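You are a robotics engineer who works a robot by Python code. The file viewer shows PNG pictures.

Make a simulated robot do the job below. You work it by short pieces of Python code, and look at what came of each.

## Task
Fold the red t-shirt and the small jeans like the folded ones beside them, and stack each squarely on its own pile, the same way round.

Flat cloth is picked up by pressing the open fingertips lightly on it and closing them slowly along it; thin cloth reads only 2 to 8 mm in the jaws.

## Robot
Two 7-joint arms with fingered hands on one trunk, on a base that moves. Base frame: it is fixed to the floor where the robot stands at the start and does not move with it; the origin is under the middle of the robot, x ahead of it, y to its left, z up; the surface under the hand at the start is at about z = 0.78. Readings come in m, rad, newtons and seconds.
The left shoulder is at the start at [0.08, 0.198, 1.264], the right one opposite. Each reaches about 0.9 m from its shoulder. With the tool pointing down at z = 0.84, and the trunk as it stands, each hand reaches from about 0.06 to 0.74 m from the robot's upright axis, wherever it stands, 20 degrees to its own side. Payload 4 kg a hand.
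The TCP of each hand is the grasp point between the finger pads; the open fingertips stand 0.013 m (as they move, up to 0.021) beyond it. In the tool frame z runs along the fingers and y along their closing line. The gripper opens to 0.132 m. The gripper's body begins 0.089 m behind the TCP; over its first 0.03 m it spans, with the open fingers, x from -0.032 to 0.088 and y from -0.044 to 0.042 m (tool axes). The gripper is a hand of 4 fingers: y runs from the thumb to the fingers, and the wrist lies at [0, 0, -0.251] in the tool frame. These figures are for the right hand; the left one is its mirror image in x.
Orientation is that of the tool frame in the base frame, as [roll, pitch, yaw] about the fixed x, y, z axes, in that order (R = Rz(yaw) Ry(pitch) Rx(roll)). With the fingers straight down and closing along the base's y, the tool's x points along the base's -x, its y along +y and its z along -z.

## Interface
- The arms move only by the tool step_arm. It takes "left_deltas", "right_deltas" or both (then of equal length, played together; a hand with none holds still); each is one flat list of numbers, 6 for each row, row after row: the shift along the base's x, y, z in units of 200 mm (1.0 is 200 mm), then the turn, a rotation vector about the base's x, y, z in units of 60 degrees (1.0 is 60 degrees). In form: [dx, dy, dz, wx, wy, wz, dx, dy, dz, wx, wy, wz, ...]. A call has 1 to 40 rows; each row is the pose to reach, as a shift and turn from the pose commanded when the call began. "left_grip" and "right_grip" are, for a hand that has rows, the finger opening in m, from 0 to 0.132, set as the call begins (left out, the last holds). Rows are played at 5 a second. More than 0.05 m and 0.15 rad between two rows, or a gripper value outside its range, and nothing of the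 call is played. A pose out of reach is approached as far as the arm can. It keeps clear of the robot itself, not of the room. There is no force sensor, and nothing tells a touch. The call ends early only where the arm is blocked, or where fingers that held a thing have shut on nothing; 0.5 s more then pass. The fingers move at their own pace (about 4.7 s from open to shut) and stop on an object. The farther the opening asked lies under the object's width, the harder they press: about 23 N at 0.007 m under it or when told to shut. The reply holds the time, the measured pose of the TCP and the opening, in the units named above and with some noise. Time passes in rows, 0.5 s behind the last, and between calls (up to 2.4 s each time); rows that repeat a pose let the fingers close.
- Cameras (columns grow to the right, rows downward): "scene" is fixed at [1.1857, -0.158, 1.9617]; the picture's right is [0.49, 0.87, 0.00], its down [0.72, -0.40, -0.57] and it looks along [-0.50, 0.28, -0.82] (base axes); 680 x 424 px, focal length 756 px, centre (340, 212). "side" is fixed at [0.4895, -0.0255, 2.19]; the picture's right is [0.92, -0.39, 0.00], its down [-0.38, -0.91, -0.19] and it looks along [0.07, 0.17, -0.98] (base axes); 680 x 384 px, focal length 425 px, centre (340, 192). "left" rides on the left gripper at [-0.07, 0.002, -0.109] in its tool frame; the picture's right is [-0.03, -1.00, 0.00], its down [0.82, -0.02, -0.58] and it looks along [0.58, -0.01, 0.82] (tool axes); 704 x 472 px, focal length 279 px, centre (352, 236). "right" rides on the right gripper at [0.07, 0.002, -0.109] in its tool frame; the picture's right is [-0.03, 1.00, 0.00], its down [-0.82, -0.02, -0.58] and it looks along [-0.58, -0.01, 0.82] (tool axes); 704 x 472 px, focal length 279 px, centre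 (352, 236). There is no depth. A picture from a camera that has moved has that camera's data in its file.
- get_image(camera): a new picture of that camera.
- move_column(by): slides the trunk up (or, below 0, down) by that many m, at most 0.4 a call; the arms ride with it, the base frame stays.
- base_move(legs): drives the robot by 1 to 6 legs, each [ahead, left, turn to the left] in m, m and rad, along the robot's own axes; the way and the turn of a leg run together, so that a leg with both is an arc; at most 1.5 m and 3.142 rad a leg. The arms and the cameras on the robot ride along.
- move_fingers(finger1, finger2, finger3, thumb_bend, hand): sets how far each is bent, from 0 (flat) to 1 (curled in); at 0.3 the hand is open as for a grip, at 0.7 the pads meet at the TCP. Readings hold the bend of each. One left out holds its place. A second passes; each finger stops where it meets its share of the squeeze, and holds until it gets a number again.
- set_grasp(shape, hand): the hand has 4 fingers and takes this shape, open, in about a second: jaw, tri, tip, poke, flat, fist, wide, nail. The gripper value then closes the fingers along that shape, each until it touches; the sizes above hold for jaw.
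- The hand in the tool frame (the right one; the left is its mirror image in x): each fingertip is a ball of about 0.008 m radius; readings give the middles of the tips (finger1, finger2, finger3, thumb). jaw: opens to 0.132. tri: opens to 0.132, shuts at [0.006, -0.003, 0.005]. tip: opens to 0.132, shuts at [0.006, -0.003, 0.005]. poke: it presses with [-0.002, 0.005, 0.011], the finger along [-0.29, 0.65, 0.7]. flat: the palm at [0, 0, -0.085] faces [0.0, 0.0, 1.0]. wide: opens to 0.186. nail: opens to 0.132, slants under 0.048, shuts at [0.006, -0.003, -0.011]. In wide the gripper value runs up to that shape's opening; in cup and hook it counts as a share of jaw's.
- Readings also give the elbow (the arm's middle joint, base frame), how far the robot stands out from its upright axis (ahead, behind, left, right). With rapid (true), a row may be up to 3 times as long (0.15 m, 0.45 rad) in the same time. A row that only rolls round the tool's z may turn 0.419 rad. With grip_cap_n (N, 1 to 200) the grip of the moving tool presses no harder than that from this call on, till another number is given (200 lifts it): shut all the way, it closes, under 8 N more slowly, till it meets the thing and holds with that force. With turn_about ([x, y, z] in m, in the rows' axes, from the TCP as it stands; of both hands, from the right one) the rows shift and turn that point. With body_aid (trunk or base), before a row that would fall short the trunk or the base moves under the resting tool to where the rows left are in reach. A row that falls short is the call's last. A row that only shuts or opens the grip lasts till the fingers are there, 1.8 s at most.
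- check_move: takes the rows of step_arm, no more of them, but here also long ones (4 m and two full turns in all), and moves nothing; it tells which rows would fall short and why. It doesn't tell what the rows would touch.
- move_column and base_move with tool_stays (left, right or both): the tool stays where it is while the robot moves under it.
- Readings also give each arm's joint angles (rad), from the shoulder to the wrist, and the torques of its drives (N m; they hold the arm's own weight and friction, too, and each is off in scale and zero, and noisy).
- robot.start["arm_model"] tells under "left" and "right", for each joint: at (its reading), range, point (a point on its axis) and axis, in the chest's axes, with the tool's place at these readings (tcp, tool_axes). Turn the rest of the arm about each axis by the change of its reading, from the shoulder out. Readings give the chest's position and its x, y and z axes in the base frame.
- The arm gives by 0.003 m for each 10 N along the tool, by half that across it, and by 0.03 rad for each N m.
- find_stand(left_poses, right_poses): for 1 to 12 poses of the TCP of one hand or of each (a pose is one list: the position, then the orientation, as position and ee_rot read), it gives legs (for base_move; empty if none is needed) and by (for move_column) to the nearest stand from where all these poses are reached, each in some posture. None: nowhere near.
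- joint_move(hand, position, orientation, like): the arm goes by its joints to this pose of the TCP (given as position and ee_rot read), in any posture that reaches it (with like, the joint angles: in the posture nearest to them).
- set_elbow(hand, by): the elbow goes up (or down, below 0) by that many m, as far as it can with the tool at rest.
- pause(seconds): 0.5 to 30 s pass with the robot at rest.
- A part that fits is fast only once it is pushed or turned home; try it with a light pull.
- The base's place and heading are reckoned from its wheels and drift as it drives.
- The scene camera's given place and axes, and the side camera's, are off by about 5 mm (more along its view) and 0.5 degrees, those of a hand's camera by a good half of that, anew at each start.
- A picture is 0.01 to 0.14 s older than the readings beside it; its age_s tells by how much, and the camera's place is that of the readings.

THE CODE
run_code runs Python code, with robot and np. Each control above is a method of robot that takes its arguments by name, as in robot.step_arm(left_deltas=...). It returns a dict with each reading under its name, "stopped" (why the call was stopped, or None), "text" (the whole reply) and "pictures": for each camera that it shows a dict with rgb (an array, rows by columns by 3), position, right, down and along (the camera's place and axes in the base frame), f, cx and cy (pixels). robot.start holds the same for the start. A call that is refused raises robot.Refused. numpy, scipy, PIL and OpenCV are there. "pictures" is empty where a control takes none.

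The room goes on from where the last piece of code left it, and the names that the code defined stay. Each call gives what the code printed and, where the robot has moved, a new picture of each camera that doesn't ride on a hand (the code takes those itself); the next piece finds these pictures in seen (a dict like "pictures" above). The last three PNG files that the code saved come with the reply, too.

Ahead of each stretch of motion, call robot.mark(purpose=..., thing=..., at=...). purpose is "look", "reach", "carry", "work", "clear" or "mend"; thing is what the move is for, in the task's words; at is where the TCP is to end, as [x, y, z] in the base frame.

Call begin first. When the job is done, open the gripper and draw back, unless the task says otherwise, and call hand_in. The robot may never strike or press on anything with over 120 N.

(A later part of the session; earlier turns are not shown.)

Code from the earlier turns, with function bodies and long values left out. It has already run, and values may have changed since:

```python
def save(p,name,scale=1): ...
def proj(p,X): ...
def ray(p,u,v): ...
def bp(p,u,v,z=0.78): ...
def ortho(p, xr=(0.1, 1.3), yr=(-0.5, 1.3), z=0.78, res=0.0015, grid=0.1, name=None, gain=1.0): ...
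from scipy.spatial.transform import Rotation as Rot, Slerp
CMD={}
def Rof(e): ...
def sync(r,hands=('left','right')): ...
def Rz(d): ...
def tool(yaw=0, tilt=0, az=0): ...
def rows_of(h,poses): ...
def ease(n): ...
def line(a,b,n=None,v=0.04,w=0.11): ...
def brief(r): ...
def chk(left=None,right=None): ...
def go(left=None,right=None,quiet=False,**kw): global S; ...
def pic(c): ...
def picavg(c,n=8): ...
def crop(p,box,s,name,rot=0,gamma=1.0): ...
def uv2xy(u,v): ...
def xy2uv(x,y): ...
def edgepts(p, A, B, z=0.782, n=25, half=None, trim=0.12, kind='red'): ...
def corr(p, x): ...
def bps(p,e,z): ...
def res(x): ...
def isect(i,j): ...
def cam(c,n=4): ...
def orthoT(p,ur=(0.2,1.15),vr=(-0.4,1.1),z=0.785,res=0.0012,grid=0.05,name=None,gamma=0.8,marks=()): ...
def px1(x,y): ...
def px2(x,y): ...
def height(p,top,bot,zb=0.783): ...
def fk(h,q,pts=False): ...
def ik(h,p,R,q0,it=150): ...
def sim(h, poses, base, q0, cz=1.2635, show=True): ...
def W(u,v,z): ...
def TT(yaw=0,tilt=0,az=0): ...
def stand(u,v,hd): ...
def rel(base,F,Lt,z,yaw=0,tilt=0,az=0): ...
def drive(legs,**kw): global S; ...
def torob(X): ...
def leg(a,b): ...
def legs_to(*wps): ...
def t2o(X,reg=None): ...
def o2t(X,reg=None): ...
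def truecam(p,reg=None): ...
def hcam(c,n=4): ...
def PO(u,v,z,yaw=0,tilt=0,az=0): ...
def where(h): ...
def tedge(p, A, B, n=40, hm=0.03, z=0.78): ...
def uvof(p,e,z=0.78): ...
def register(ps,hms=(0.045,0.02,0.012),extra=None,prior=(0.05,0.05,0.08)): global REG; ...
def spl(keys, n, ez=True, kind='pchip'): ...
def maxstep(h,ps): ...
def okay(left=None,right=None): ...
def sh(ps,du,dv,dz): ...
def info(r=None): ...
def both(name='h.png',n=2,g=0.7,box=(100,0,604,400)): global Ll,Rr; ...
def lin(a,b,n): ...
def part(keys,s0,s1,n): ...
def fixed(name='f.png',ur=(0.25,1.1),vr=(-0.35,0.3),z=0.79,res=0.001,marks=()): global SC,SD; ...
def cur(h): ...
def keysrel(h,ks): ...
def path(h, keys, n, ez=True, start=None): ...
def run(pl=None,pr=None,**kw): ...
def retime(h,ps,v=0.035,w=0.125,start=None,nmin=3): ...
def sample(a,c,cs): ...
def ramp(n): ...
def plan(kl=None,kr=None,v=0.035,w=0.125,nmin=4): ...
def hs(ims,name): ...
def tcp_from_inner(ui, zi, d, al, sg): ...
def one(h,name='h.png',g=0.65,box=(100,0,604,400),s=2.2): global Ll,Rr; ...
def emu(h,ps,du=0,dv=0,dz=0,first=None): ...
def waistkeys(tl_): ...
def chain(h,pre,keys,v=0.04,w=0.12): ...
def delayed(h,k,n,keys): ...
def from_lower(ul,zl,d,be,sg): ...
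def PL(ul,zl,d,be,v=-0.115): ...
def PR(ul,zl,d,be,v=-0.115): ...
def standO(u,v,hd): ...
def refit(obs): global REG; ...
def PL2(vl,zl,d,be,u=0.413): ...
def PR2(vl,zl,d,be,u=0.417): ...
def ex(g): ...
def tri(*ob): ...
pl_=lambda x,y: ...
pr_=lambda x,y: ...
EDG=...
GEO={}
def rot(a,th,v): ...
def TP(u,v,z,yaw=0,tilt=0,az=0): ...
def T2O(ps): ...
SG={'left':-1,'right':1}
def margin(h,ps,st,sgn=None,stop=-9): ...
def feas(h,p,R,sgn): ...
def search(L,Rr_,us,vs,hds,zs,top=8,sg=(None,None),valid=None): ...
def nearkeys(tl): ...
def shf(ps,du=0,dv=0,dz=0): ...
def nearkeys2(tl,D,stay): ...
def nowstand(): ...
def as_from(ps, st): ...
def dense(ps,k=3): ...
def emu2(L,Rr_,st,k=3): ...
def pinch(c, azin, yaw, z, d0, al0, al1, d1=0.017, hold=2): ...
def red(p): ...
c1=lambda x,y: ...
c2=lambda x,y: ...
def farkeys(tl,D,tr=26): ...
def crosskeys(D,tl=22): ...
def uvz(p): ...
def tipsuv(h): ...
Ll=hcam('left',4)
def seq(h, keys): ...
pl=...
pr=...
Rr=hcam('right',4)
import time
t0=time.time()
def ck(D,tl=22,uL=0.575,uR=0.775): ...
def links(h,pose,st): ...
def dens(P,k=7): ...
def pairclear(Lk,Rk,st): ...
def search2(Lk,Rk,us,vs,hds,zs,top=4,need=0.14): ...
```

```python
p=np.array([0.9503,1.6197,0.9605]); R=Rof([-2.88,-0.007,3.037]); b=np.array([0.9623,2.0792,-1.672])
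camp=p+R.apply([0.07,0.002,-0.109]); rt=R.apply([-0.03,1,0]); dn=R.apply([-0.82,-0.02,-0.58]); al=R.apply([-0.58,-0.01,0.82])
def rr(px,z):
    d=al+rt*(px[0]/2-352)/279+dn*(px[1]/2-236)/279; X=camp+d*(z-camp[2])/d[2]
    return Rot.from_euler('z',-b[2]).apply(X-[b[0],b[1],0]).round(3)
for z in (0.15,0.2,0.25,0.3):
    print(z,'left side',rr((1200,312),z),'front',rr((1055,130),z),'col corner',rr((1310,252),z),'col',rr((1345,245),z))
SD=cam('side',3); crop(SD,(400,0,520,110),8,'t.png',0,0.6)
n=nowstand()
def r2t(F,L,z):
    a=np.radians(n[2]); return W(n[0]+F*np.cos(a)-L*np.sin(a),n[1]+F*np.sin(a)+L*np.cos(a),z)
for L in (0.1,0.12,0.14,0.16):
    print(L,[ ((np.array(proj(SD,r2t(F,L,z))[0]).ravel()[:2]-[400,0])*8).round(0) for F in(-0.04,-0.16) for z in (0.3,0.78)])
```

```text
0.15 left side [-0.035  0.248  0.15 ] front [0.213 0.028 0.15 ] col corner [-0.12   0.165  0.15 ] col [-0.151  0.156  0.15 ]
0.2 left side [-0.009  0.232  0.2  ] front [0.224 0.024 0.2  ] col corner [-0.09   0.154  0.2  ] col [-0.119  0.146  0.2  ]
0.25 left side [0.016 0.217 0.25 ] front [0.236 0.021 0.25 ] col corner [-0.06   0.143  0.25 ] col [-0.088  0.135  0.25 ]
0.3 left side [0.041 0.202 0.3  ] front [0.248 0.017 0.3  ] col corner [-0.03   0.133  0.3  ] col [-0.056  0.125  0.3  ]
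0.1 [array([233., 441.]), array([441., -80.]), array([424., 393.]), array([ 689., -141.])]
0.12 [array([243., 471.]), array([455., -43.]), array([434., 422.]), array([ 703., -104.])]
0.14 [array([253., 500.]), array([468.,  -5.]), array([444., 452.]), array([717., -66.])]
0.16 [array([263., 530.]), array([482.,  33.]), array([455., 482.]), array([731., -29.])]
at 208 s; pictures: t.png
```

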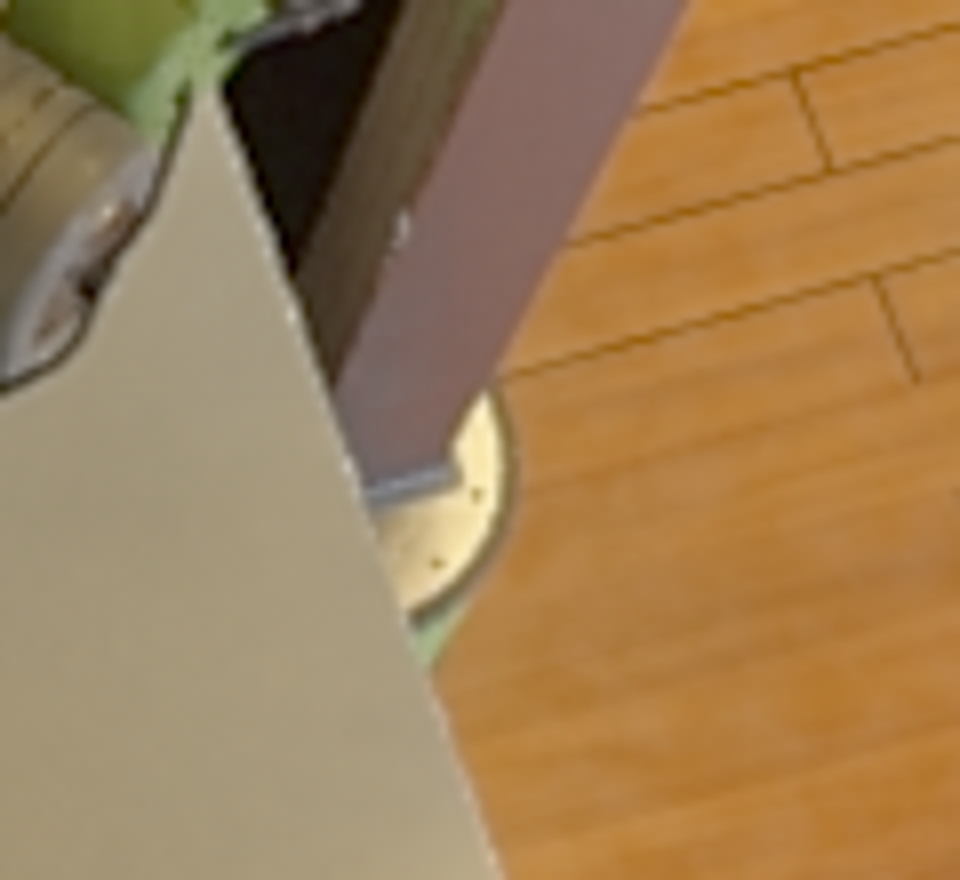

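```python
def TP2(u,v,z,yaw,tv,tu):
    # tv: lean of the fingers toward +v, tu: toward +u (deg)
    t=np.hypot(tv,tu); return TP(u,v,z,yaw,t,np.degrees(np.arctan2(tv,tu)))
def umin(hd,gap=0.045):
    a=np.radians(abs(180-hd)); return 1.047+gap-0.04*np.cos(a)+0.145*np.sin(a)
def ck2(D,tl,tuL=0,tuR=0,uL=0.568,uR=0.787,vm=0.635):
    z=0.79+0.85*np.sqrt(0.325**2-(D/2)**2)
    f=lambda u,tu:[TP2(u,0.958,0.795,180,-6,0),TP2(u,vm+D/2,z,180,0,tu*0.7)]+shf([TP2(u-0.006,0.325,0.817,180,tl,tu),TP2(u-0.006,0.28,0.817,180,2,tu)],0,D)
    return f(uL,tuL),f(uR,tuR)
res=[]
import io,contextlib
for D in (0.5,0.55,0.6):
  for tl in (12,20):
    for tuL,tuR in ((0,0),(0,-12),(-8,-12),(8,-12),(0,12)):
        Lk,Rk=ck2(D,tl,tuL,tuR); best=[]
        for hd in (110,120,130,140):
            with contextlib.redirect_stdout(io.StringIO()):
                o=search2(Lk,Rk,(umin(hd),),np.arange(0.48,0.76,0.03),(hd,),(1.22,1.26,1.32,1.38),top=1)
            best.append(o[0])
        best.sort(key=lambda x:-x[0]); o=best[0]
        print(D,tl,tuL,tuR,np.round(o[:3],3),np.round(o[3],3))
```

```text
0.5 12 0 0 [-0.002  0.029  0.115] [  1.155   0.63  140.      1.26 ]
0.5 12 0 -12 [0.124 0.139 0.136] [  1.177   0.6   130.      1.22 ]
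0.5 12 -8 -12 [0.057 0.057 0.126] [  1.155   0.63  140.      1.26 ]
0.5 12 8 -12 [0.139 0.139 0.143] [  1.177   0.6   130.      1.22 ]
0.5 12 0 12 [-0.171 -0.008  0.087] [  1.155   0.63  140.      1.26 ]
0.5 20 0 0 [-0.037  0.029  0.109] [  1.155   0.63  140.      1.26 ]
0.5 20 0 -12 [0.093 0.139 0.131] [  1.177   0.6   130.      1.22 ]
0.5 20 -8 -12 [0.05  0.057 0.123] [  1.155   0.63  140.      1.26 ]
0.5 20 8 -12 [0.098 0.139 0.131] [  1.177   0.6   130.      1.22 ]
0.5 20 0 12 [-0.199 -0.008  0.082] [  1.155   0.63  140.      1.26 ]
0.55 12 0 0 [0.081 0.139 0.129] [  1.177   0.6   130.      1.22 ]
0.55 12 0 -12 [0.195 0.195 0.148] [  1.155   0.66  140.      1.26 ]
0.55 12 -8 -12 [0.139 0.139 0.141] [  1.177   0.6   130.      1.22 ]
0.55 12 8 -12 [0.205 0.205 0.153] [  1.177   0.63  130.      1.26 ]
0.55 12 0 12 [-0.091 -0.028  0.1  ] [  1.155   0.63  140.      1.22 ]
0.55 20 0 0 [0.046 0.057 0.123] [  1.155   0.63  140.      1.26 ]
0.55 20 0 -12 [0.155 0.195 0.141] [  1.155   0.66  140.      1.26 ]
0.55 20 -8 -12 [0.139 0.139 0.141] [  1.177   0.6   130.      1.22 ]
0.55 20 8 -12 [0.165 0.195 0.142] [  1.155   0.66  140.      1.26 ]
0.55 20 0 12 [-0.124 -0.028  0.094] [  1.155   0.63  140.      1.22 ]
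0.6 12 0 0 [0.145 0.145 0.143] [  1.155   0.63  140.      1.22 ]
0.6 12 0 -12 [0.258 0.307 0.158] [  1.177   0.63  130.      1.22 ]
0.6 12 -8 -12 [0.223 0.224 0.152] [  1.155   0.66  140.      1.26 ]
0.6 12 8 -12 [0.258 0.307 0.158] [  1.177   0.63  130.      1.22 ]
0.6 12 0 12 [-0.025  0.105  0.111] [  1.155   0.63  140.      1.22 ]
0.6 20 0 0 [0.128 0.145 0.136] [  1.155   0.63  140.      1.22 ]
0.6 20 0 -12 [0.23  0.307 0.153] [  1.177   0.63  130.      1.22 ]
0.6 20 -8 -12 [0.213 0.217 0.15 ] [  1.155   0.66  140.      1.22 ]
0.6 20 8 -12 [0.258 0.307 0.158] [  1.177   0.63  130.      1.22 ]
0.6 20 0 12 [-0.057  0.105  0.105] [  1.155   0.63  140.      1.22 ]
at 208 s; pictures: none, as the robot has not moved
```

```python
def ck3(D,tl=16,tuL=5,tuR=-12,uL=0.568,uR=0.787,vm=0.635):
    z=0.79+0.85*np.sqrt(0.325**2-(D/2)**2)
    f=lambda u,tu,y:[TP2(u,0.958,0.90,y,2,tu*0.3),TP2(u,0.958,0.795,y,-6,0),TP2(u,0.94,0.795,y,-10,0),TP2(u,vm+D/2,z,y,0,tu*0.7)]+shf([TP2(u-0.006,0.325,0.817,y,tl,tu),TP2(u-0.006,0.28,0.817,y,2,tu),TP2(u-0.006,0.27,0.87,y,0,tu)],0,D)
    return f(uL,tuL,0),f(uR,tuR,180)
zc=nowstand()[3]
for st in [(1.18,0.60,130,zc),(1.18,0.62,130,zc),(1.18,0.64,130,zc),(1.17,0.64,135,zc)]:
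    for D in (0.55,0.58):
        Lk,Rk=ck3(D); m,c=pairclear(Lk,Rk,st); print(st[:3],D,m.round(2),c.round(3))
st=(1.18,0.62,130,zc); Lk,Rk=ck3(0.57)
print(emu2(Lk,Rk,st))
print([uvz(p[0]) for p in (as_from(Lk,st)[0],as_from(Rk,st)[0])])
```

```text
(1.18, 0.6, 130) 0.55 [0.4  0.07 0.06 0.29 0.53 0.46 0.34] [0.171 0.169 0.169 0.176 0.156 0.161 0.158]
(1.18, 0.6, 130) 0.58 [0.4  0.07 0.06 0.35 0.54 0.48 0.38] [0.171 0.169 0.169 0.18  0.168 0.173 0.17 ]
(1.18, 0.62, 130) 0.55 [0.39 0.18 0.17 0.27 0.53 0.45 0.34] [0.167 0.162 0.162 0.17  0.147 0.152 0.149]
(1.18, 0.62, 130) 0.58 [0.39 0.18 0.17 0.33 0.54 0.46 0.35] [0.167 0.162 0.162 0.175 0.16  0.165 0.163]
(1.18, 0.64, 130) 0.55 [0.37 0.29 0.28 0.27 0.53 0.45 0.34] [0.163 0.156 0.157 0.164 0.138 0.144 0.141]
(1.18, 0.64, 130) 0.58 [0.37 0.29 0.28 0.31 0.53 0.46 0.34] [0.163 0.156 0.157 0.169 0.152 0.157 0.153]
(1.17, 0.64, 135) 0.55 [0.3  0.21 0.21 0.23 0.4  0.39 0.34] [0.168 0.161 0.162 0.17  0.147 0.152 0.149]
(1.17, 0.64, 135) 0.58 [0.3  0.21 0.21 0.3  0.4  0.39 0.34] [0.168 0.161 0.162 0.175 0.16  0.165 0.162]
ok
[array([0.481, 0.758, 0.9  ]), array([0.626, 0.922, 0.9  ])]
at 208 s; pictures: scene, side
```

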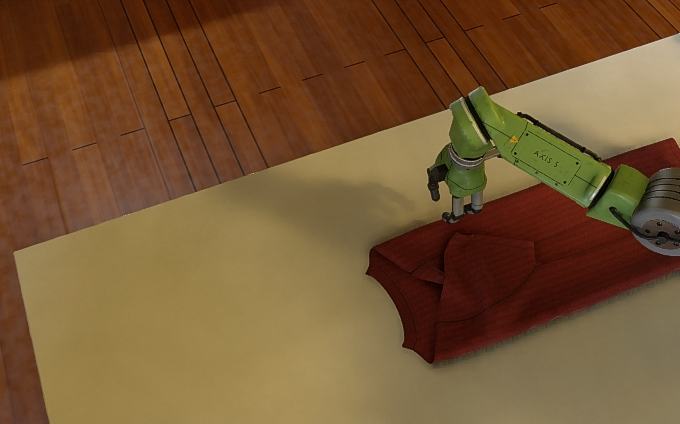

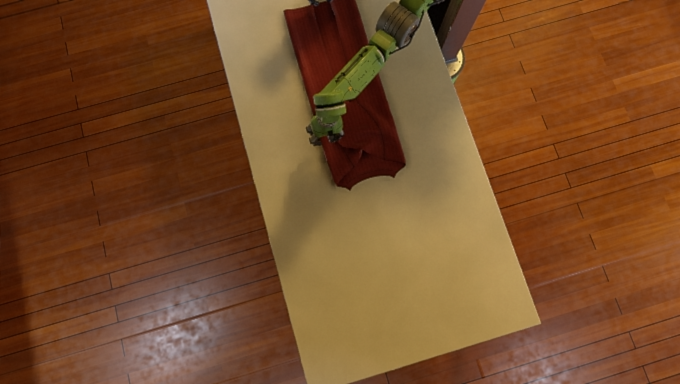

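```python
st=(1.185,0.63,130,zc)
Lp,Rp=as_from(Lk,st)[0],as_from(Rk,st)[0]
def mid(h,P,s,dz):
    p0,R0=CMD[h]; p=p0+(P[0]-p0)*s; p[2]=P[0][2]+dz
    return (p,Rot.from_rotvec((P[1]*R0.inv()).as_rotvec()*s)*R0)
pl,pr=plan([(0.35,mid('left',Lp,0.3,-0.005)),(1,Lp)],[(0.5,mid('right',Rp,0.45,-0.008)),(1,Rp)],v=0.04)
robot.mark(purpose='reach',thing='red t-shirt',at=[float(x) for x in PO(0.568,0.958,0.795)[0]])
r=run(pl,pr,left_grip=0.036,right_grip=0.036)
if r and not r['stopped']:
    L=legs_to(standO(*st[:3])); print(np.round(L,3))
    r=drive(L); print(nowstand(),where('left'),where('right'))
both(box=(0,0,704,440))
```

```text
left [0.4854 0.748  0.8999] dev [ 0.0006  0.0005 -0.0001] w 0.0346 q [ 0.13  0.56  0.82  0.46  0.9  -2.33  0.04] tq [16.2, 14.04, 6.15] elb 1.105
right [0.6311 0.9111 0.9005] dev [ 0.0011 -0.0004  0.0005] w 0.0361 q [-0.61  0.17  1.1   0.72  2.15  2.48  0.35] tq [16.85, 11.49, 7.19] elb 1.062
[[-0.204  0.315 -0.846]]
time 213.4 | stopped None
left_position [0.7506, 0.8385, 0.9006] | left_ee_rot [3.105, 0.024, 3.098] | left_grip_width 0.0346
left_joint angles [0.126, 0.565, 0.819, 0.461, 0.901, -2.327, 0.038]
right_position [0.9692, 0.8288, 0.9005] | right_ee_rot [-3.105, 0.061, -0.04] | right_grip_width 0.0361
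right_joint angles [-0.609, 0.173, 1.096, 0.717, 2.161, 2.471, 0.346]
robot x, y, heading [1.3525, 0.4894, 2.238] | chest position [1.3493, 0.4896, 1.2426]
[  1.18371817   0.63196898 131.71470664   1.2426    ] [0.5617 0.9438 0.9006] [0.7805 0.9474 0.9005]
at 213 s; pictures: scene, side, h.png
```

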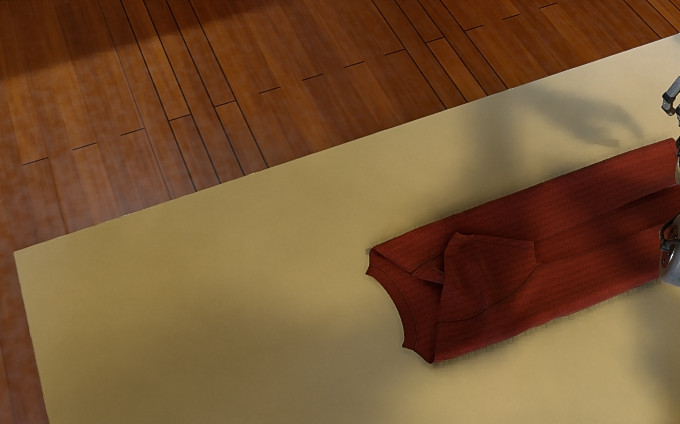

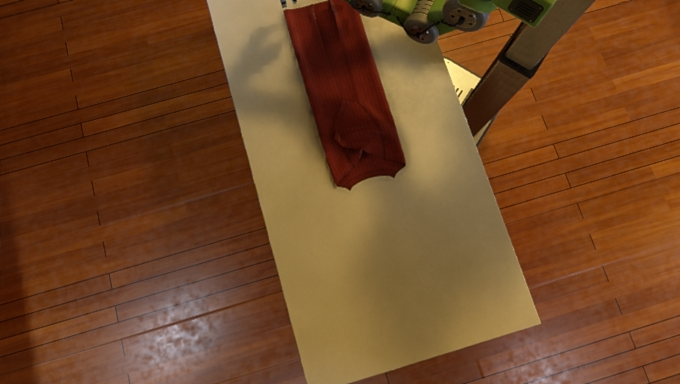

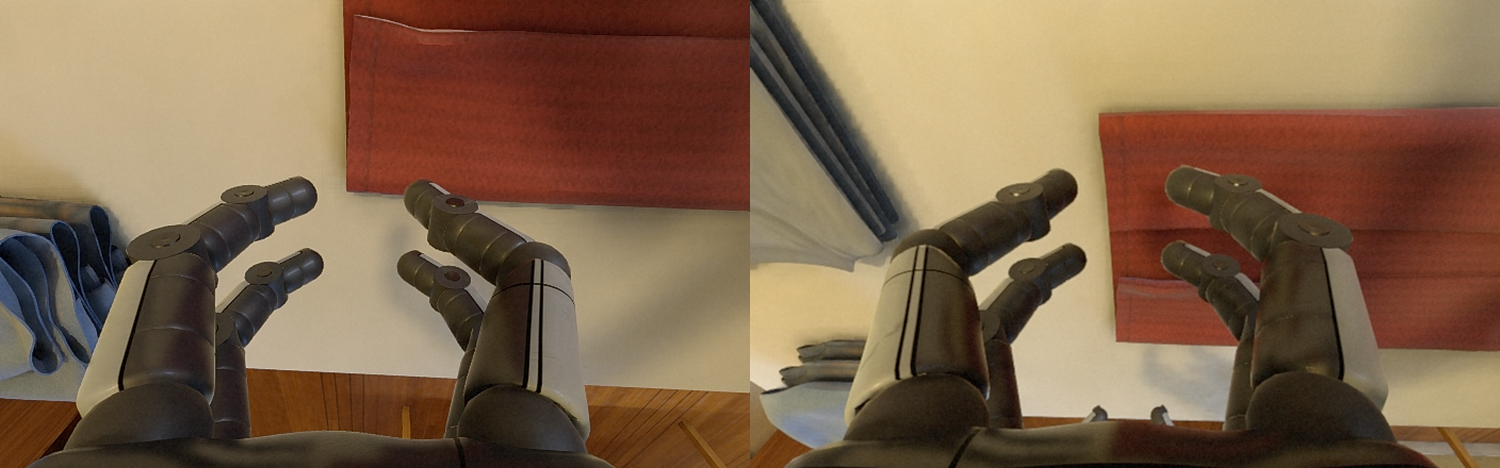

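```python
a=orthoT(Ll,ur=(0.24,0.86),vr=(0.55,1.08),z=0.783,res=0.0008,grid=0.05,gamma=0.7)
b=orthoT(Rr,ur=(0.24,0.86),vr=(0.55,1.08),z=0.783,res=0.0008,grid=0.05,gamma=0.7)
hs([a,b],'o.png')
fixed('f.png',(0.45,1.1),(0.2,1.05),0.785,0.0012)
print(EDG)
```

```text
{'near': ((0.2868, 1.596), (0.2868, -0.303), 0), 'right': ((0.2868, -0.303), (1.047, -0.303), 1), 'far': ((1.047, -0.303), (1.047, 1.596), 0), 'left': ((1.047, 1.596), (0.2868, 1.596), 1)}
at 213 s; pictures: o.png, f.png
```

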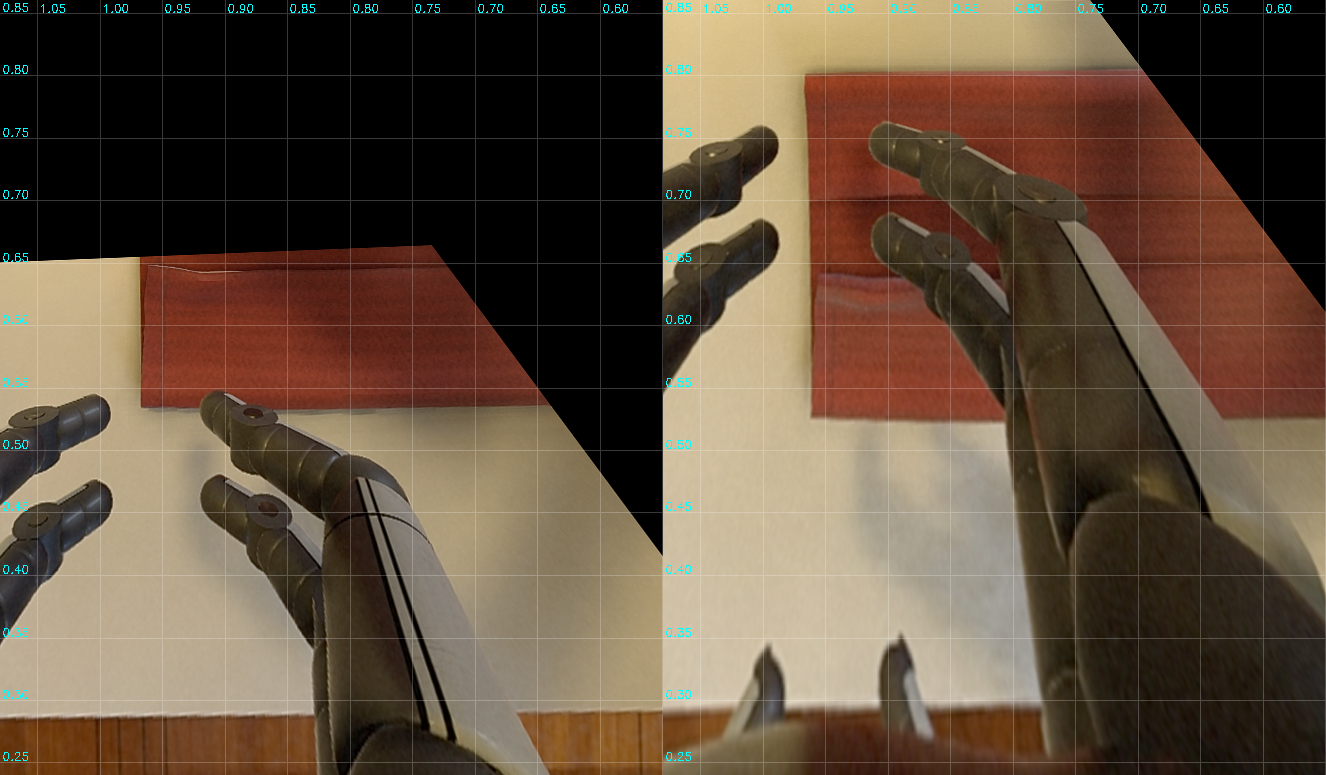

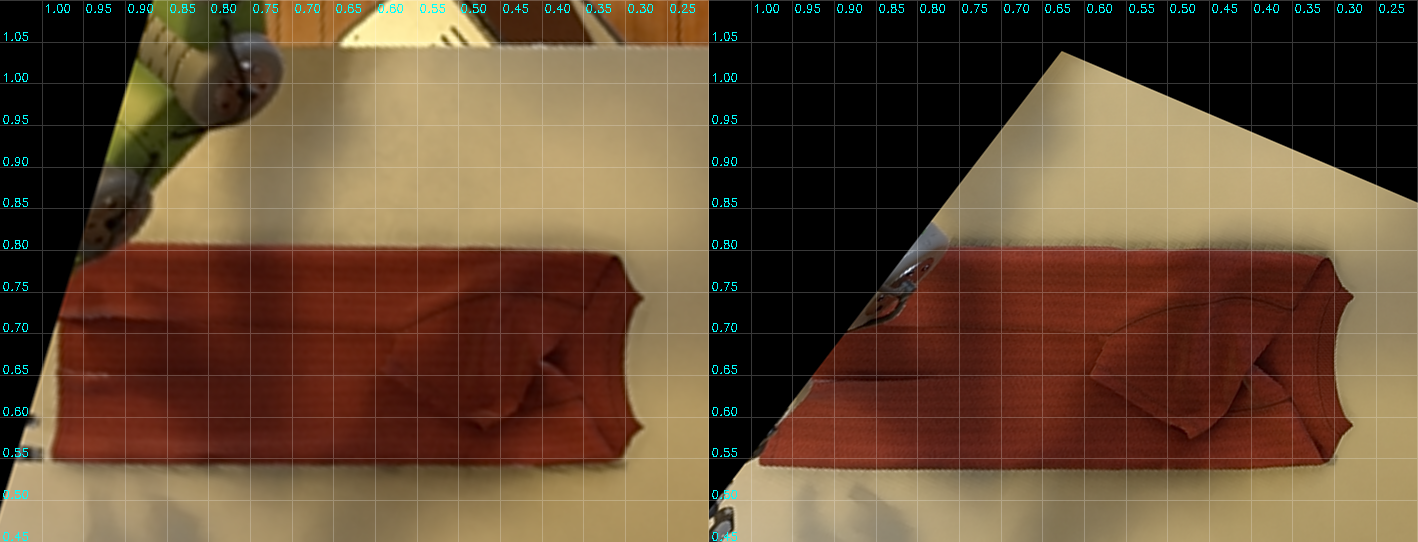

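```python
refit([((0.534,0.967),(0.541,0.979)),((0.802,0.9665),(0.812,0.978)),((0.536,0.65),(0.539,None)),((0.805,0.70),(0.806,None)),((0.285,1.08),(0.291,None)),((0.292,0.55),(0.289,None))])
print(nowstand(),where('left'),where('right'))
pl,pr=plan([(1,PO(0.569,0.958,0.825,0,6,-90))],[(1,PO(0.785,0.958,0.825,180,6,-90))],v=0.025)
r=run(pl,pr)
both()
print(tipsuv('left').round(4)); print(tipsuv('right').round(4))
a=orthoT(Ll,ur=(0.5,0.66),vr=(0.87,1.05),z=0.785,res=0.0003,grid=0.02,gamma=0.7,marks=tipsuv('left')[:,:2])
b=orthoT(Rr,ur=(0.69,0.85),vr=(0.87,1.05),z=0.785,res=0.0003,grid=0.02,gamma=0.7,marks=tipsuv('right')[:,:2])
hs([a,b],'o.png')
```

```text
res [-0.0006  0.0019 -0.0036 -0.0019 -0.0018  0.001   0.0023  0.0026] REG [ 0.1408 -0.0926  0.0628] robot [1.185 0.635] 130.8
[  1.18457557   0.63533104 130.7778008    1.2426    ] [0.5677 0.9573 0.9006] [0.7866 0.9573 0.9005]
left [0.5689 0.9586 0.8246] dev [-0.0001  0.0006 -0.0004] w 0.0346 q [ 0.08  0.69  0.53  0.43  0.66 -2.13 -0.05] tq [16.93, 14.22, 6.66] elb 1.089
right [0.7849 0.9592 0.8245] dev [-0.0001  0.0012 -0.0005] w 0.0361 q [-0.56  0.29  0.82  0.7   2.39  2.32  0.44] tq [17.94, 11.65, 7.27] elb 1.039
[[0.5872 0.9846 0.8163]
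 [0.5506 0.9838 0.8172]
 [0.5517 0.9323 0.8213]
 [0.587  0.9324 0.8212]]
[[0.8026 0.9331 0.8222]
 [0.7671 0.9336 0.822 ]
 [0.7666 0.9845 0.8167]
 [0.8044 0.9849 0.8162]]
at 215 s; pictures: scene, side, h.png, o.png
```

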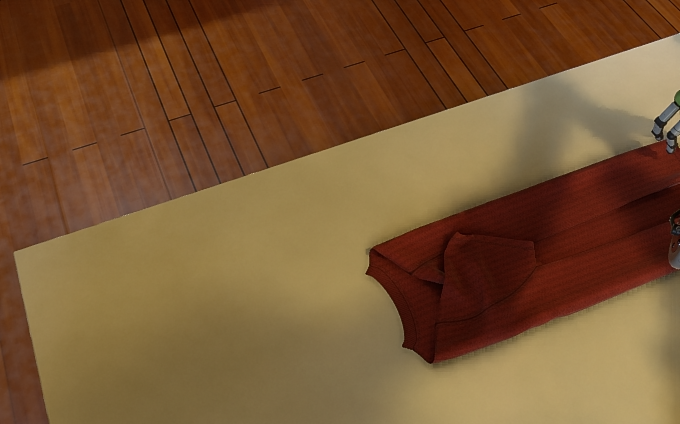

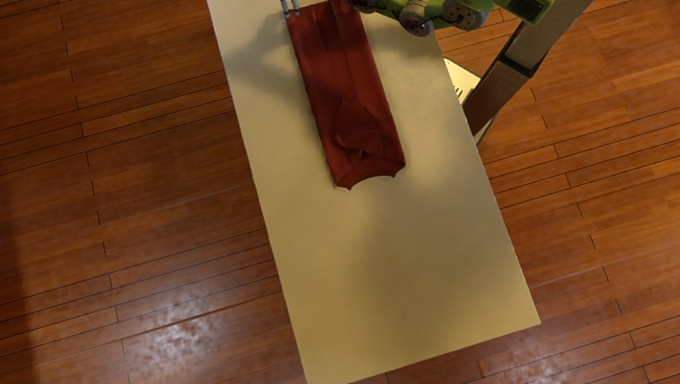

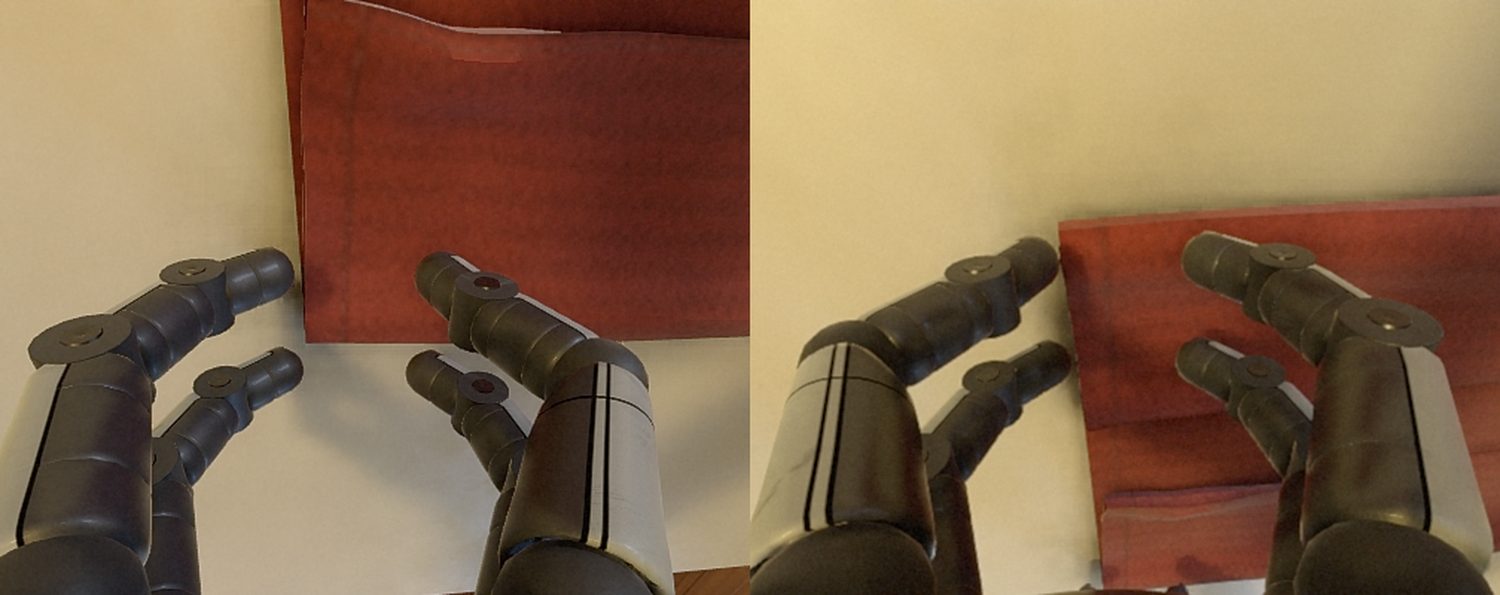

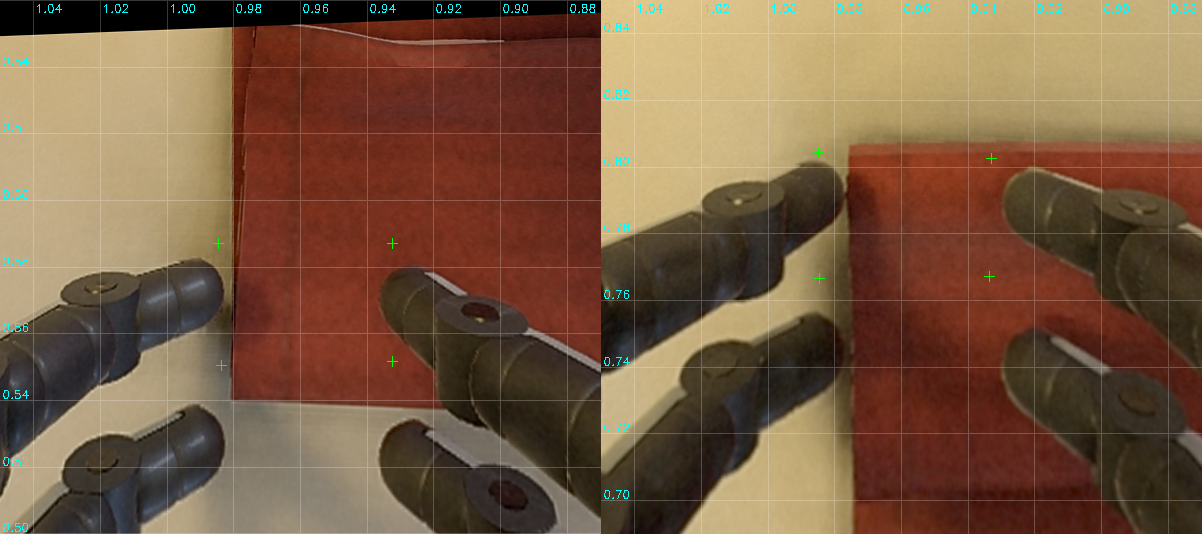

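```python
cL=(0.571,0.9605); cR=(0.777,0.956)
pl=line(CMD['left'],PO(*cL,0.7948,0,6,-90),n=5); pr=line(CMD['right'],PO(*cR,0.7948,180,6,-90),n=5)
r=run(pl,pr)
both(box=(160,60,544,360))
print(tipsuv('left').round(4)); print(tipsuv('right').round(4))
```

```text
left [0.5709 0.9624 0.7966] dev [0.     0.0019 0.0018] w 0.0348 q [ 0.07  0.73  0.43  0.42  0.6  -2.02 -0.1 ] tq [15.91, 12.68, 5.18] elb 1.082
right [0.777  0.9569 0.7967] dev [0.     0.0009 0.0019] w 0.0367 q [-0.56  0.34  0.7   0.7   2.46  2.2   0.51] tq [16.53, 8.84, 5.5] elb 1.031
[[0.5892 0.9884 0.7883]
 [0.5526 0.9876 0.7893]
 [0.5522 0.9358 0.7942]
 [0.589  0.9362 0.7932]]
[[0.7946 0.9308 0.7943]
 [0.7591 0.9313 0.7942]
 [0.7587 0.9823 0.789 ]
 [0.7965 0.9826 0.7884]]
at 216 s; pictures: scene, side, h.png
```

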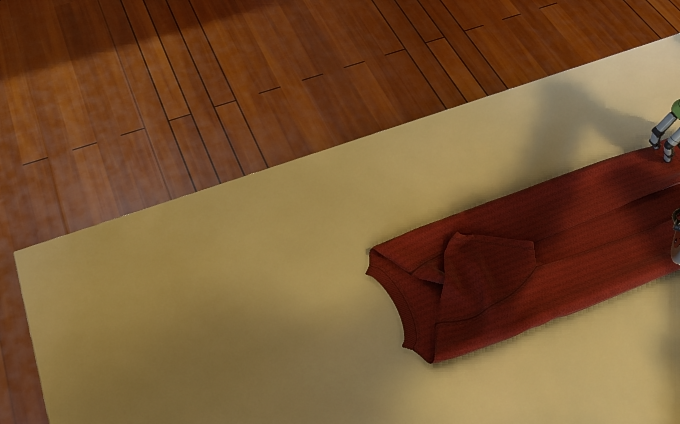

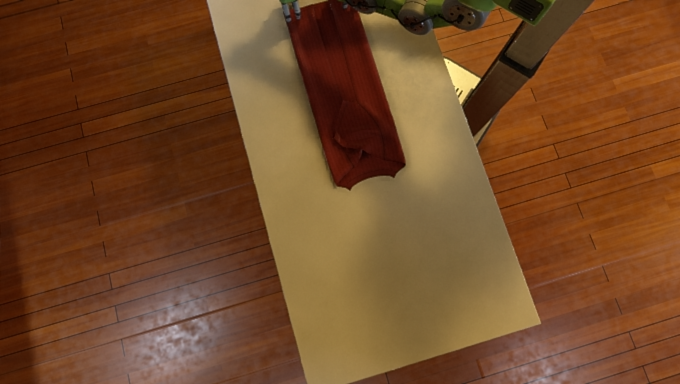

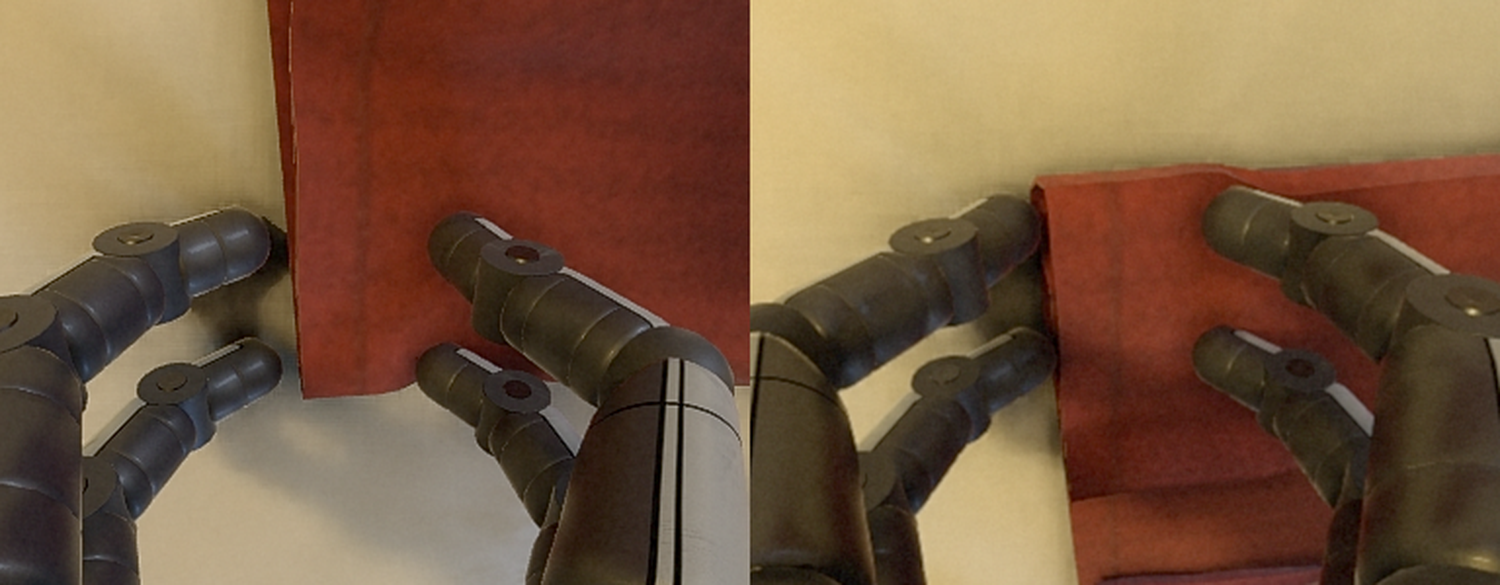

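```python
robot.mark(purpose='work',thing='red t-shirt',at=[float(x) for x in PO(0.571,0.944,0.795)[0]])
pl=pinch(cL,-90,0,0.7946,0.052,6,14,d1=0.019); pr=pinch(cR,-90,180,0.7946,0.052,6,14,d1=0.019)
print([uvz(p[0]) for p in pl])
r=run(pl,pr,left_grip=0.0,right_grip=0.0)
both(box=(220,80,484,310),g=0.6)
print(tipsuv('left').round(4)); print(tipsuv('right').round(4))
```

```text
[array([0.571, 0.958, 0.794]), array([0.571, 0.955, 0.794]), array([0.571, 0.952, 0.794]), array([0.571, 0.95 , 0.794]), array([0.571, 0.947, 0.795]), array([0.571, 0.945, 0.795]), array([0.571, 0.945, 0.795]), array([0.571, 0.945, 0.795])]
left [0.5708 0.9467 0.7971] dev [-0.0001  0.0021  0.0022] w 0.0 q [ 0.04  0.87  0.3   0.32  0.52 -2.05 -0.06] tq [15.73, 11.34, 4.67] elb 1.103
right [0.7767 0.942  0.7981] dev [-0.0002  0.0019  0.0032] w 0.0 q [-0.53  0.38  0.66  0.67  2.57  2.24  0.48] tq [15.8, 8.84, 4.42] elb 1.035
[[0.5887 0.9567 0.7881]
 [0.553  0.9538 0.7877]
 [0.5522 0.937  0.7922]
 [0.5896 0.9414 0.7924]]
[[0.794  0.9307 0.7942]
 [0.7588 0.9291 0.7937]
 [0.7588 0.9501 0.7887]
 [0.7953 0.9505 0.79  ]]
at 219 s; pictures: scene, side, h.png
```

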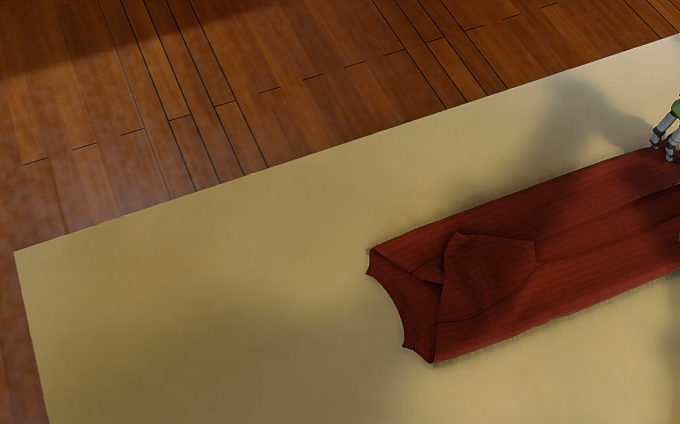

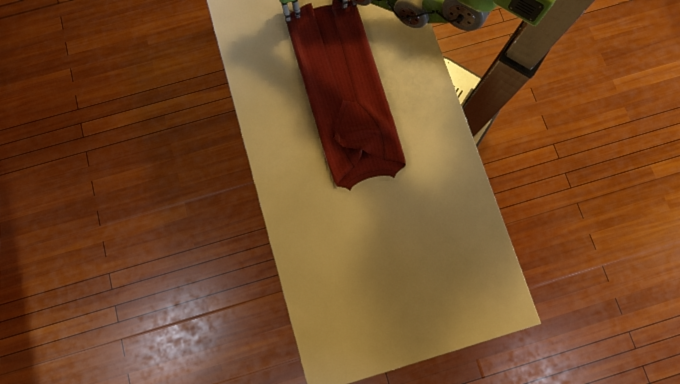

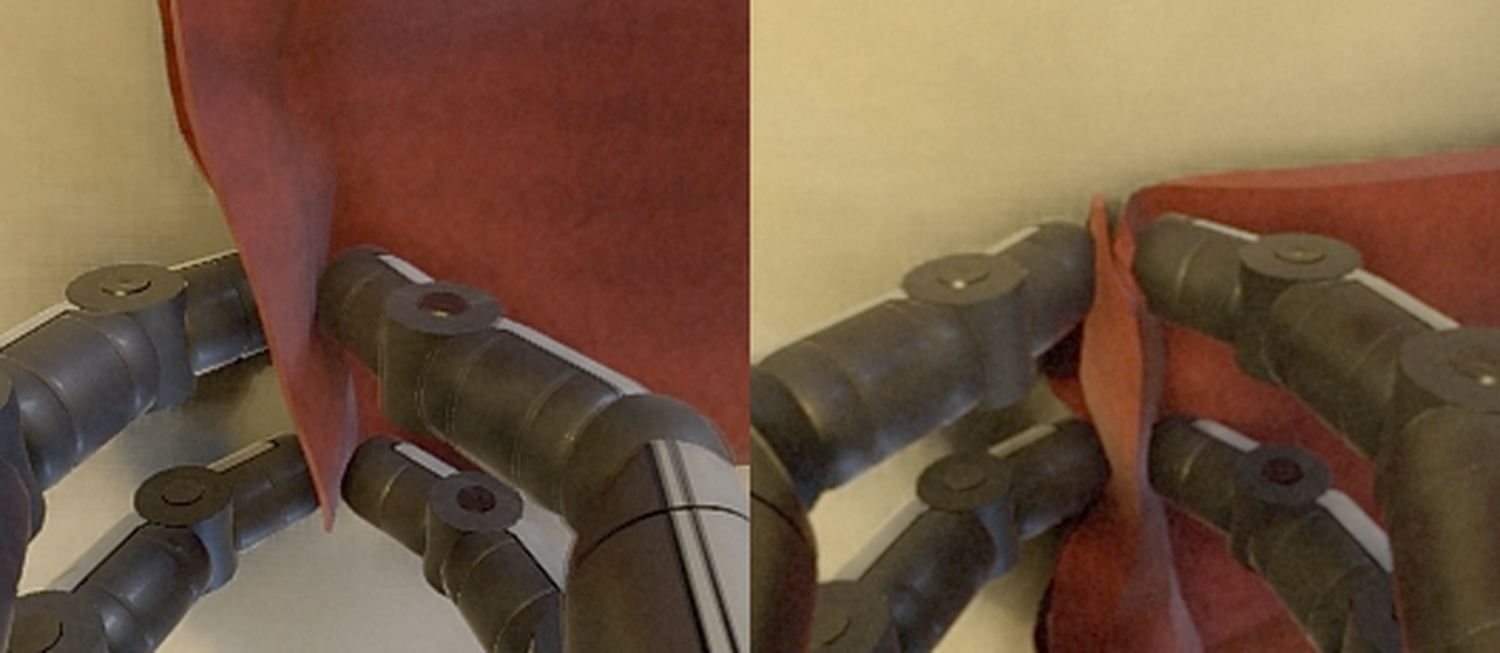

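```python
st=tuple(nowstand())
def ck4(D,tl,tuL,tuR,vl=0.343,vp=0.944):
    vm=(vl+vp)/2; z=0.79+0.88*np.sqrt(0.306**2-(D/2+0.008)**2)
    f=lambda u,tu,y:[TP2(u,vm+D/2,z,y,0,tu*0.7)]+shf([TP2(u-0.005,vl,0.822,y,tl,tu),TP2(u-0.005,vl-0.05,0.822,y,2,tu),TP2(u-0.005,vl-0.06,0.87,y,0,tu)],0,D)
    return f(0.571,tuL,0),f(0.777,tuR,180),z
for D in (0.42,0.46,0.50,0.54):
    for tl,tuL,tuR in ((14,5,-12),(12,8,-18),(12,10,-24),(12,0,-24)):
        Lk,Rk,z=ck4(D,tl,tuL,tuR); m,c=pairclear(Lk,Rk,st); print(D,round(z,3),tl,tuL,tuR,m.round(2),c.round(3))
```

```text
0.42 0.979 14 5 -12 [0.14 0.42 0.36 0.22] [0.14  0.087 0.083 0.08 ]
0.42 0.979 12 8 -18 [0.13 0.42 0.34 0.22] [0.151 0.098 0.093 0.089]
0.42 0.979 12 10 -24 [0.09 0.41 0.34 0.2 ] [0.158 0.106 0.102 0.097]
0.42 0.979 12 0 -24 [0.17 0.4  0.35 0.27] [0.15  0.107 0.096 0.092]
0.46 0.959 14 5 -12 [0.19 0.48 0.38 0.26] [0.147 0.106 0.104 0.101]
0.46 0.959 12 8 -18 [0.18 0.46 0.38 0.26] [0.159 0.122 0.117 0.114]
0.46 0.959 12 10 -24 [0.14 0.36 0.37 0.25] [0.167 0.132 0.128 0.123]
0.46 0.959 12 0 -24 [0.23 0.36 0.37 0.28] [0.157 0.128 0.118 0.114]
0.5 0.935 14 5 -12 [0.27 0.52 0.42 0.3 ] [0.153 0.125 0.125 0.121]
0.5 0.935 12 8 -18 [0.23 0.46 0.39 0.3 ] [0.166 0.144 0.14  0.136]
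0.5 0.935 12 10 -24 [0.23 0.34 0.34 0.26] [0.176 0.155 0.151 0.147]
0.5 0.935 12 0 -24 [0.31 0.34 0.34 0.31] [0.164 0.147 0.14  0.134]
0.54 0.903 14 5 -12 [0.34 0.54 0.45 0.34] [0.16  0.143 0.143 0.14 ]
0.54 0.903 12 8 -18 [0.3  0.45 0.4  0.31] [0.173 0.162 0.158 0.153]
0.54 0.903 12 10 -24 [0.31 0.33 0.33 0.28] [0.185 0.176 0.171 0.167]
0.54 0.903 12 0 -24 [0.37 0.33 0.33 0.33] [0.172 0.166 0.159 0.153]
at 219 s; pictures: none, as the robot has not moved
```

```python
D=0.50
Lk,Rk,z=ck4(D,12,8,-20)
print(emu2(Lk,Rk,st,k=4))
kl=[(0.45,PO(0.571,0.934,0.855,0,8,-90)),(1,T2O(Lk)[0])]
kr=[(0.45,PO(0.777,0.931,0.855,180,9,-115)),(1,T2O(Rk)[0])]
pl,pr=plan(kl,kr,v=0.022)
robot.mark(purpose='work',thing='red t-shirt',at=[float(x) for x in PO(0.566,0.343,0.82)[0]])
r=run(pl,pr)
both(box=(60,0,644,400))
```

```text
ok
left [0.5708 0.8943 0.9341] dev [-0.0001  0.0008 -0.0007] w 0.0 q [ 0.22  0.44  1.14  0.3   1.08 -2.55  0.12] tq [15.7, 14.03, 6.31] elb 1.129
right [0.7771 0.8952 0.9347] dev [ 0.0002  0.0017 -0.0001] w 0.0 q [-0.71  0.03  1.13  1.    2.22  2.47  0.48] tq [16.54, 11.01, 5.78] elb 1.042
at 222 s; pictures: scene, side, h.png
```

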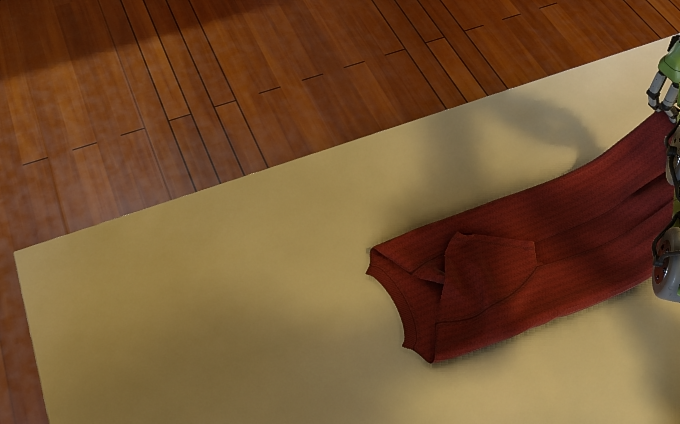

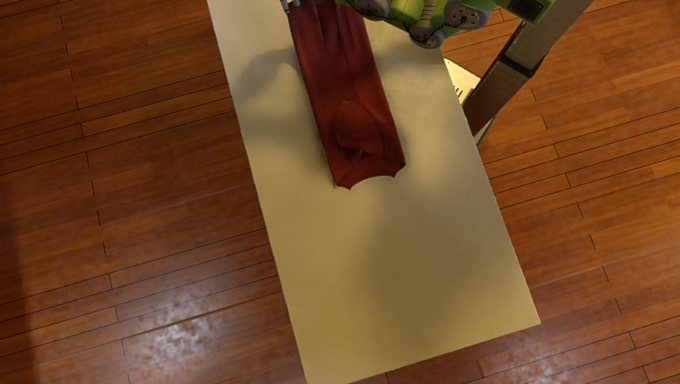

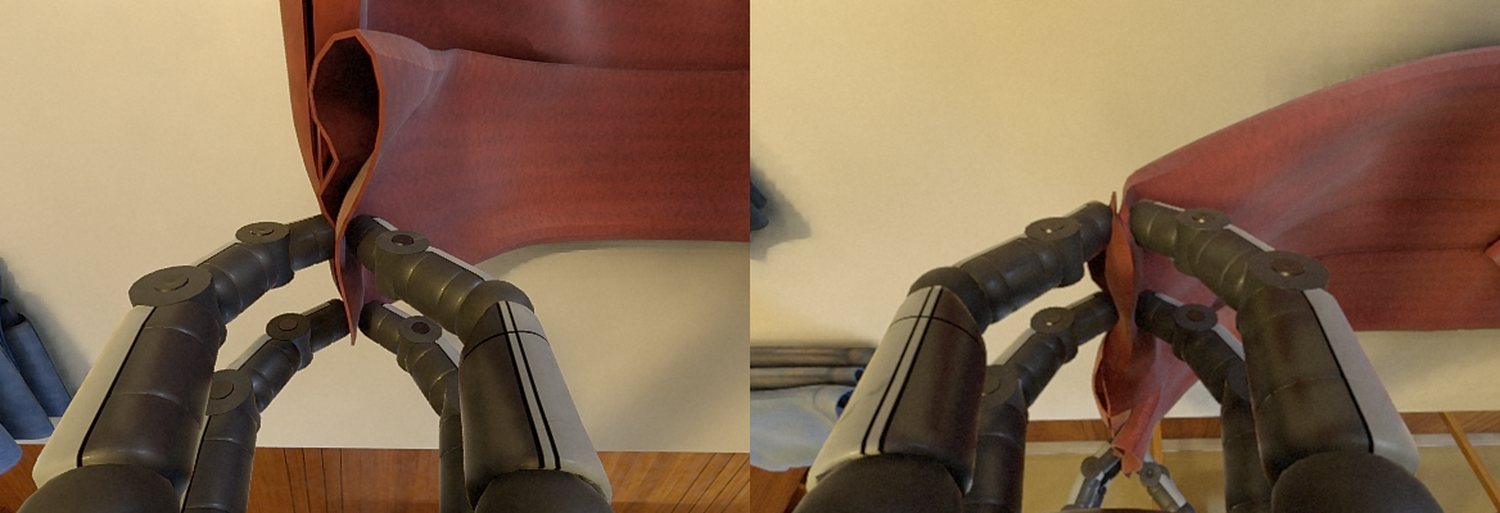

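```python
n=nowstand()
L=legs_to(standO(n[0],n[1]-0.49,n[2])); print(np.round(L,3))
r=drive(L)
print(nowstand(),where('left'),where('right'))
both(box=(0,0,704,440))
fixed('f.png',(0.45,1.1),(0.1,0.95),0.785,0.0012)
```

```text
[[-0.372  0.319  0.   ]]
time 225.4 | stopped None
left_position [0.724, 0.2811, 0.9347] | left_ee_rot [-3.14, 0.098, 3.096] | left_grip_width 0.0
left_joint angles [0.222, 0.442, 1.138, 0.297, 1.084, -2.55, 0.115]
right_position [0.93, 0.2718, 0.9349] | right_ee_rot [3.14, 0.248, -0.045] | right_grip_width 0.0
right_joint angles [-0.712, 0.028, 1.126, 1.005, 2.225, 2.464, 0.482]
robot x, y, heading [1.3249, -0.0027, 2.234] | chest position [1.3231, -0.0018, 1.2435]
[  1.1788957    0.14249039 130.54861768   1.2435    ] [0.566  0.3993 0.9347] [0.7722 0.3992 0.9349]
at 225 s; pictures: scene, side, h.png, f.png
```

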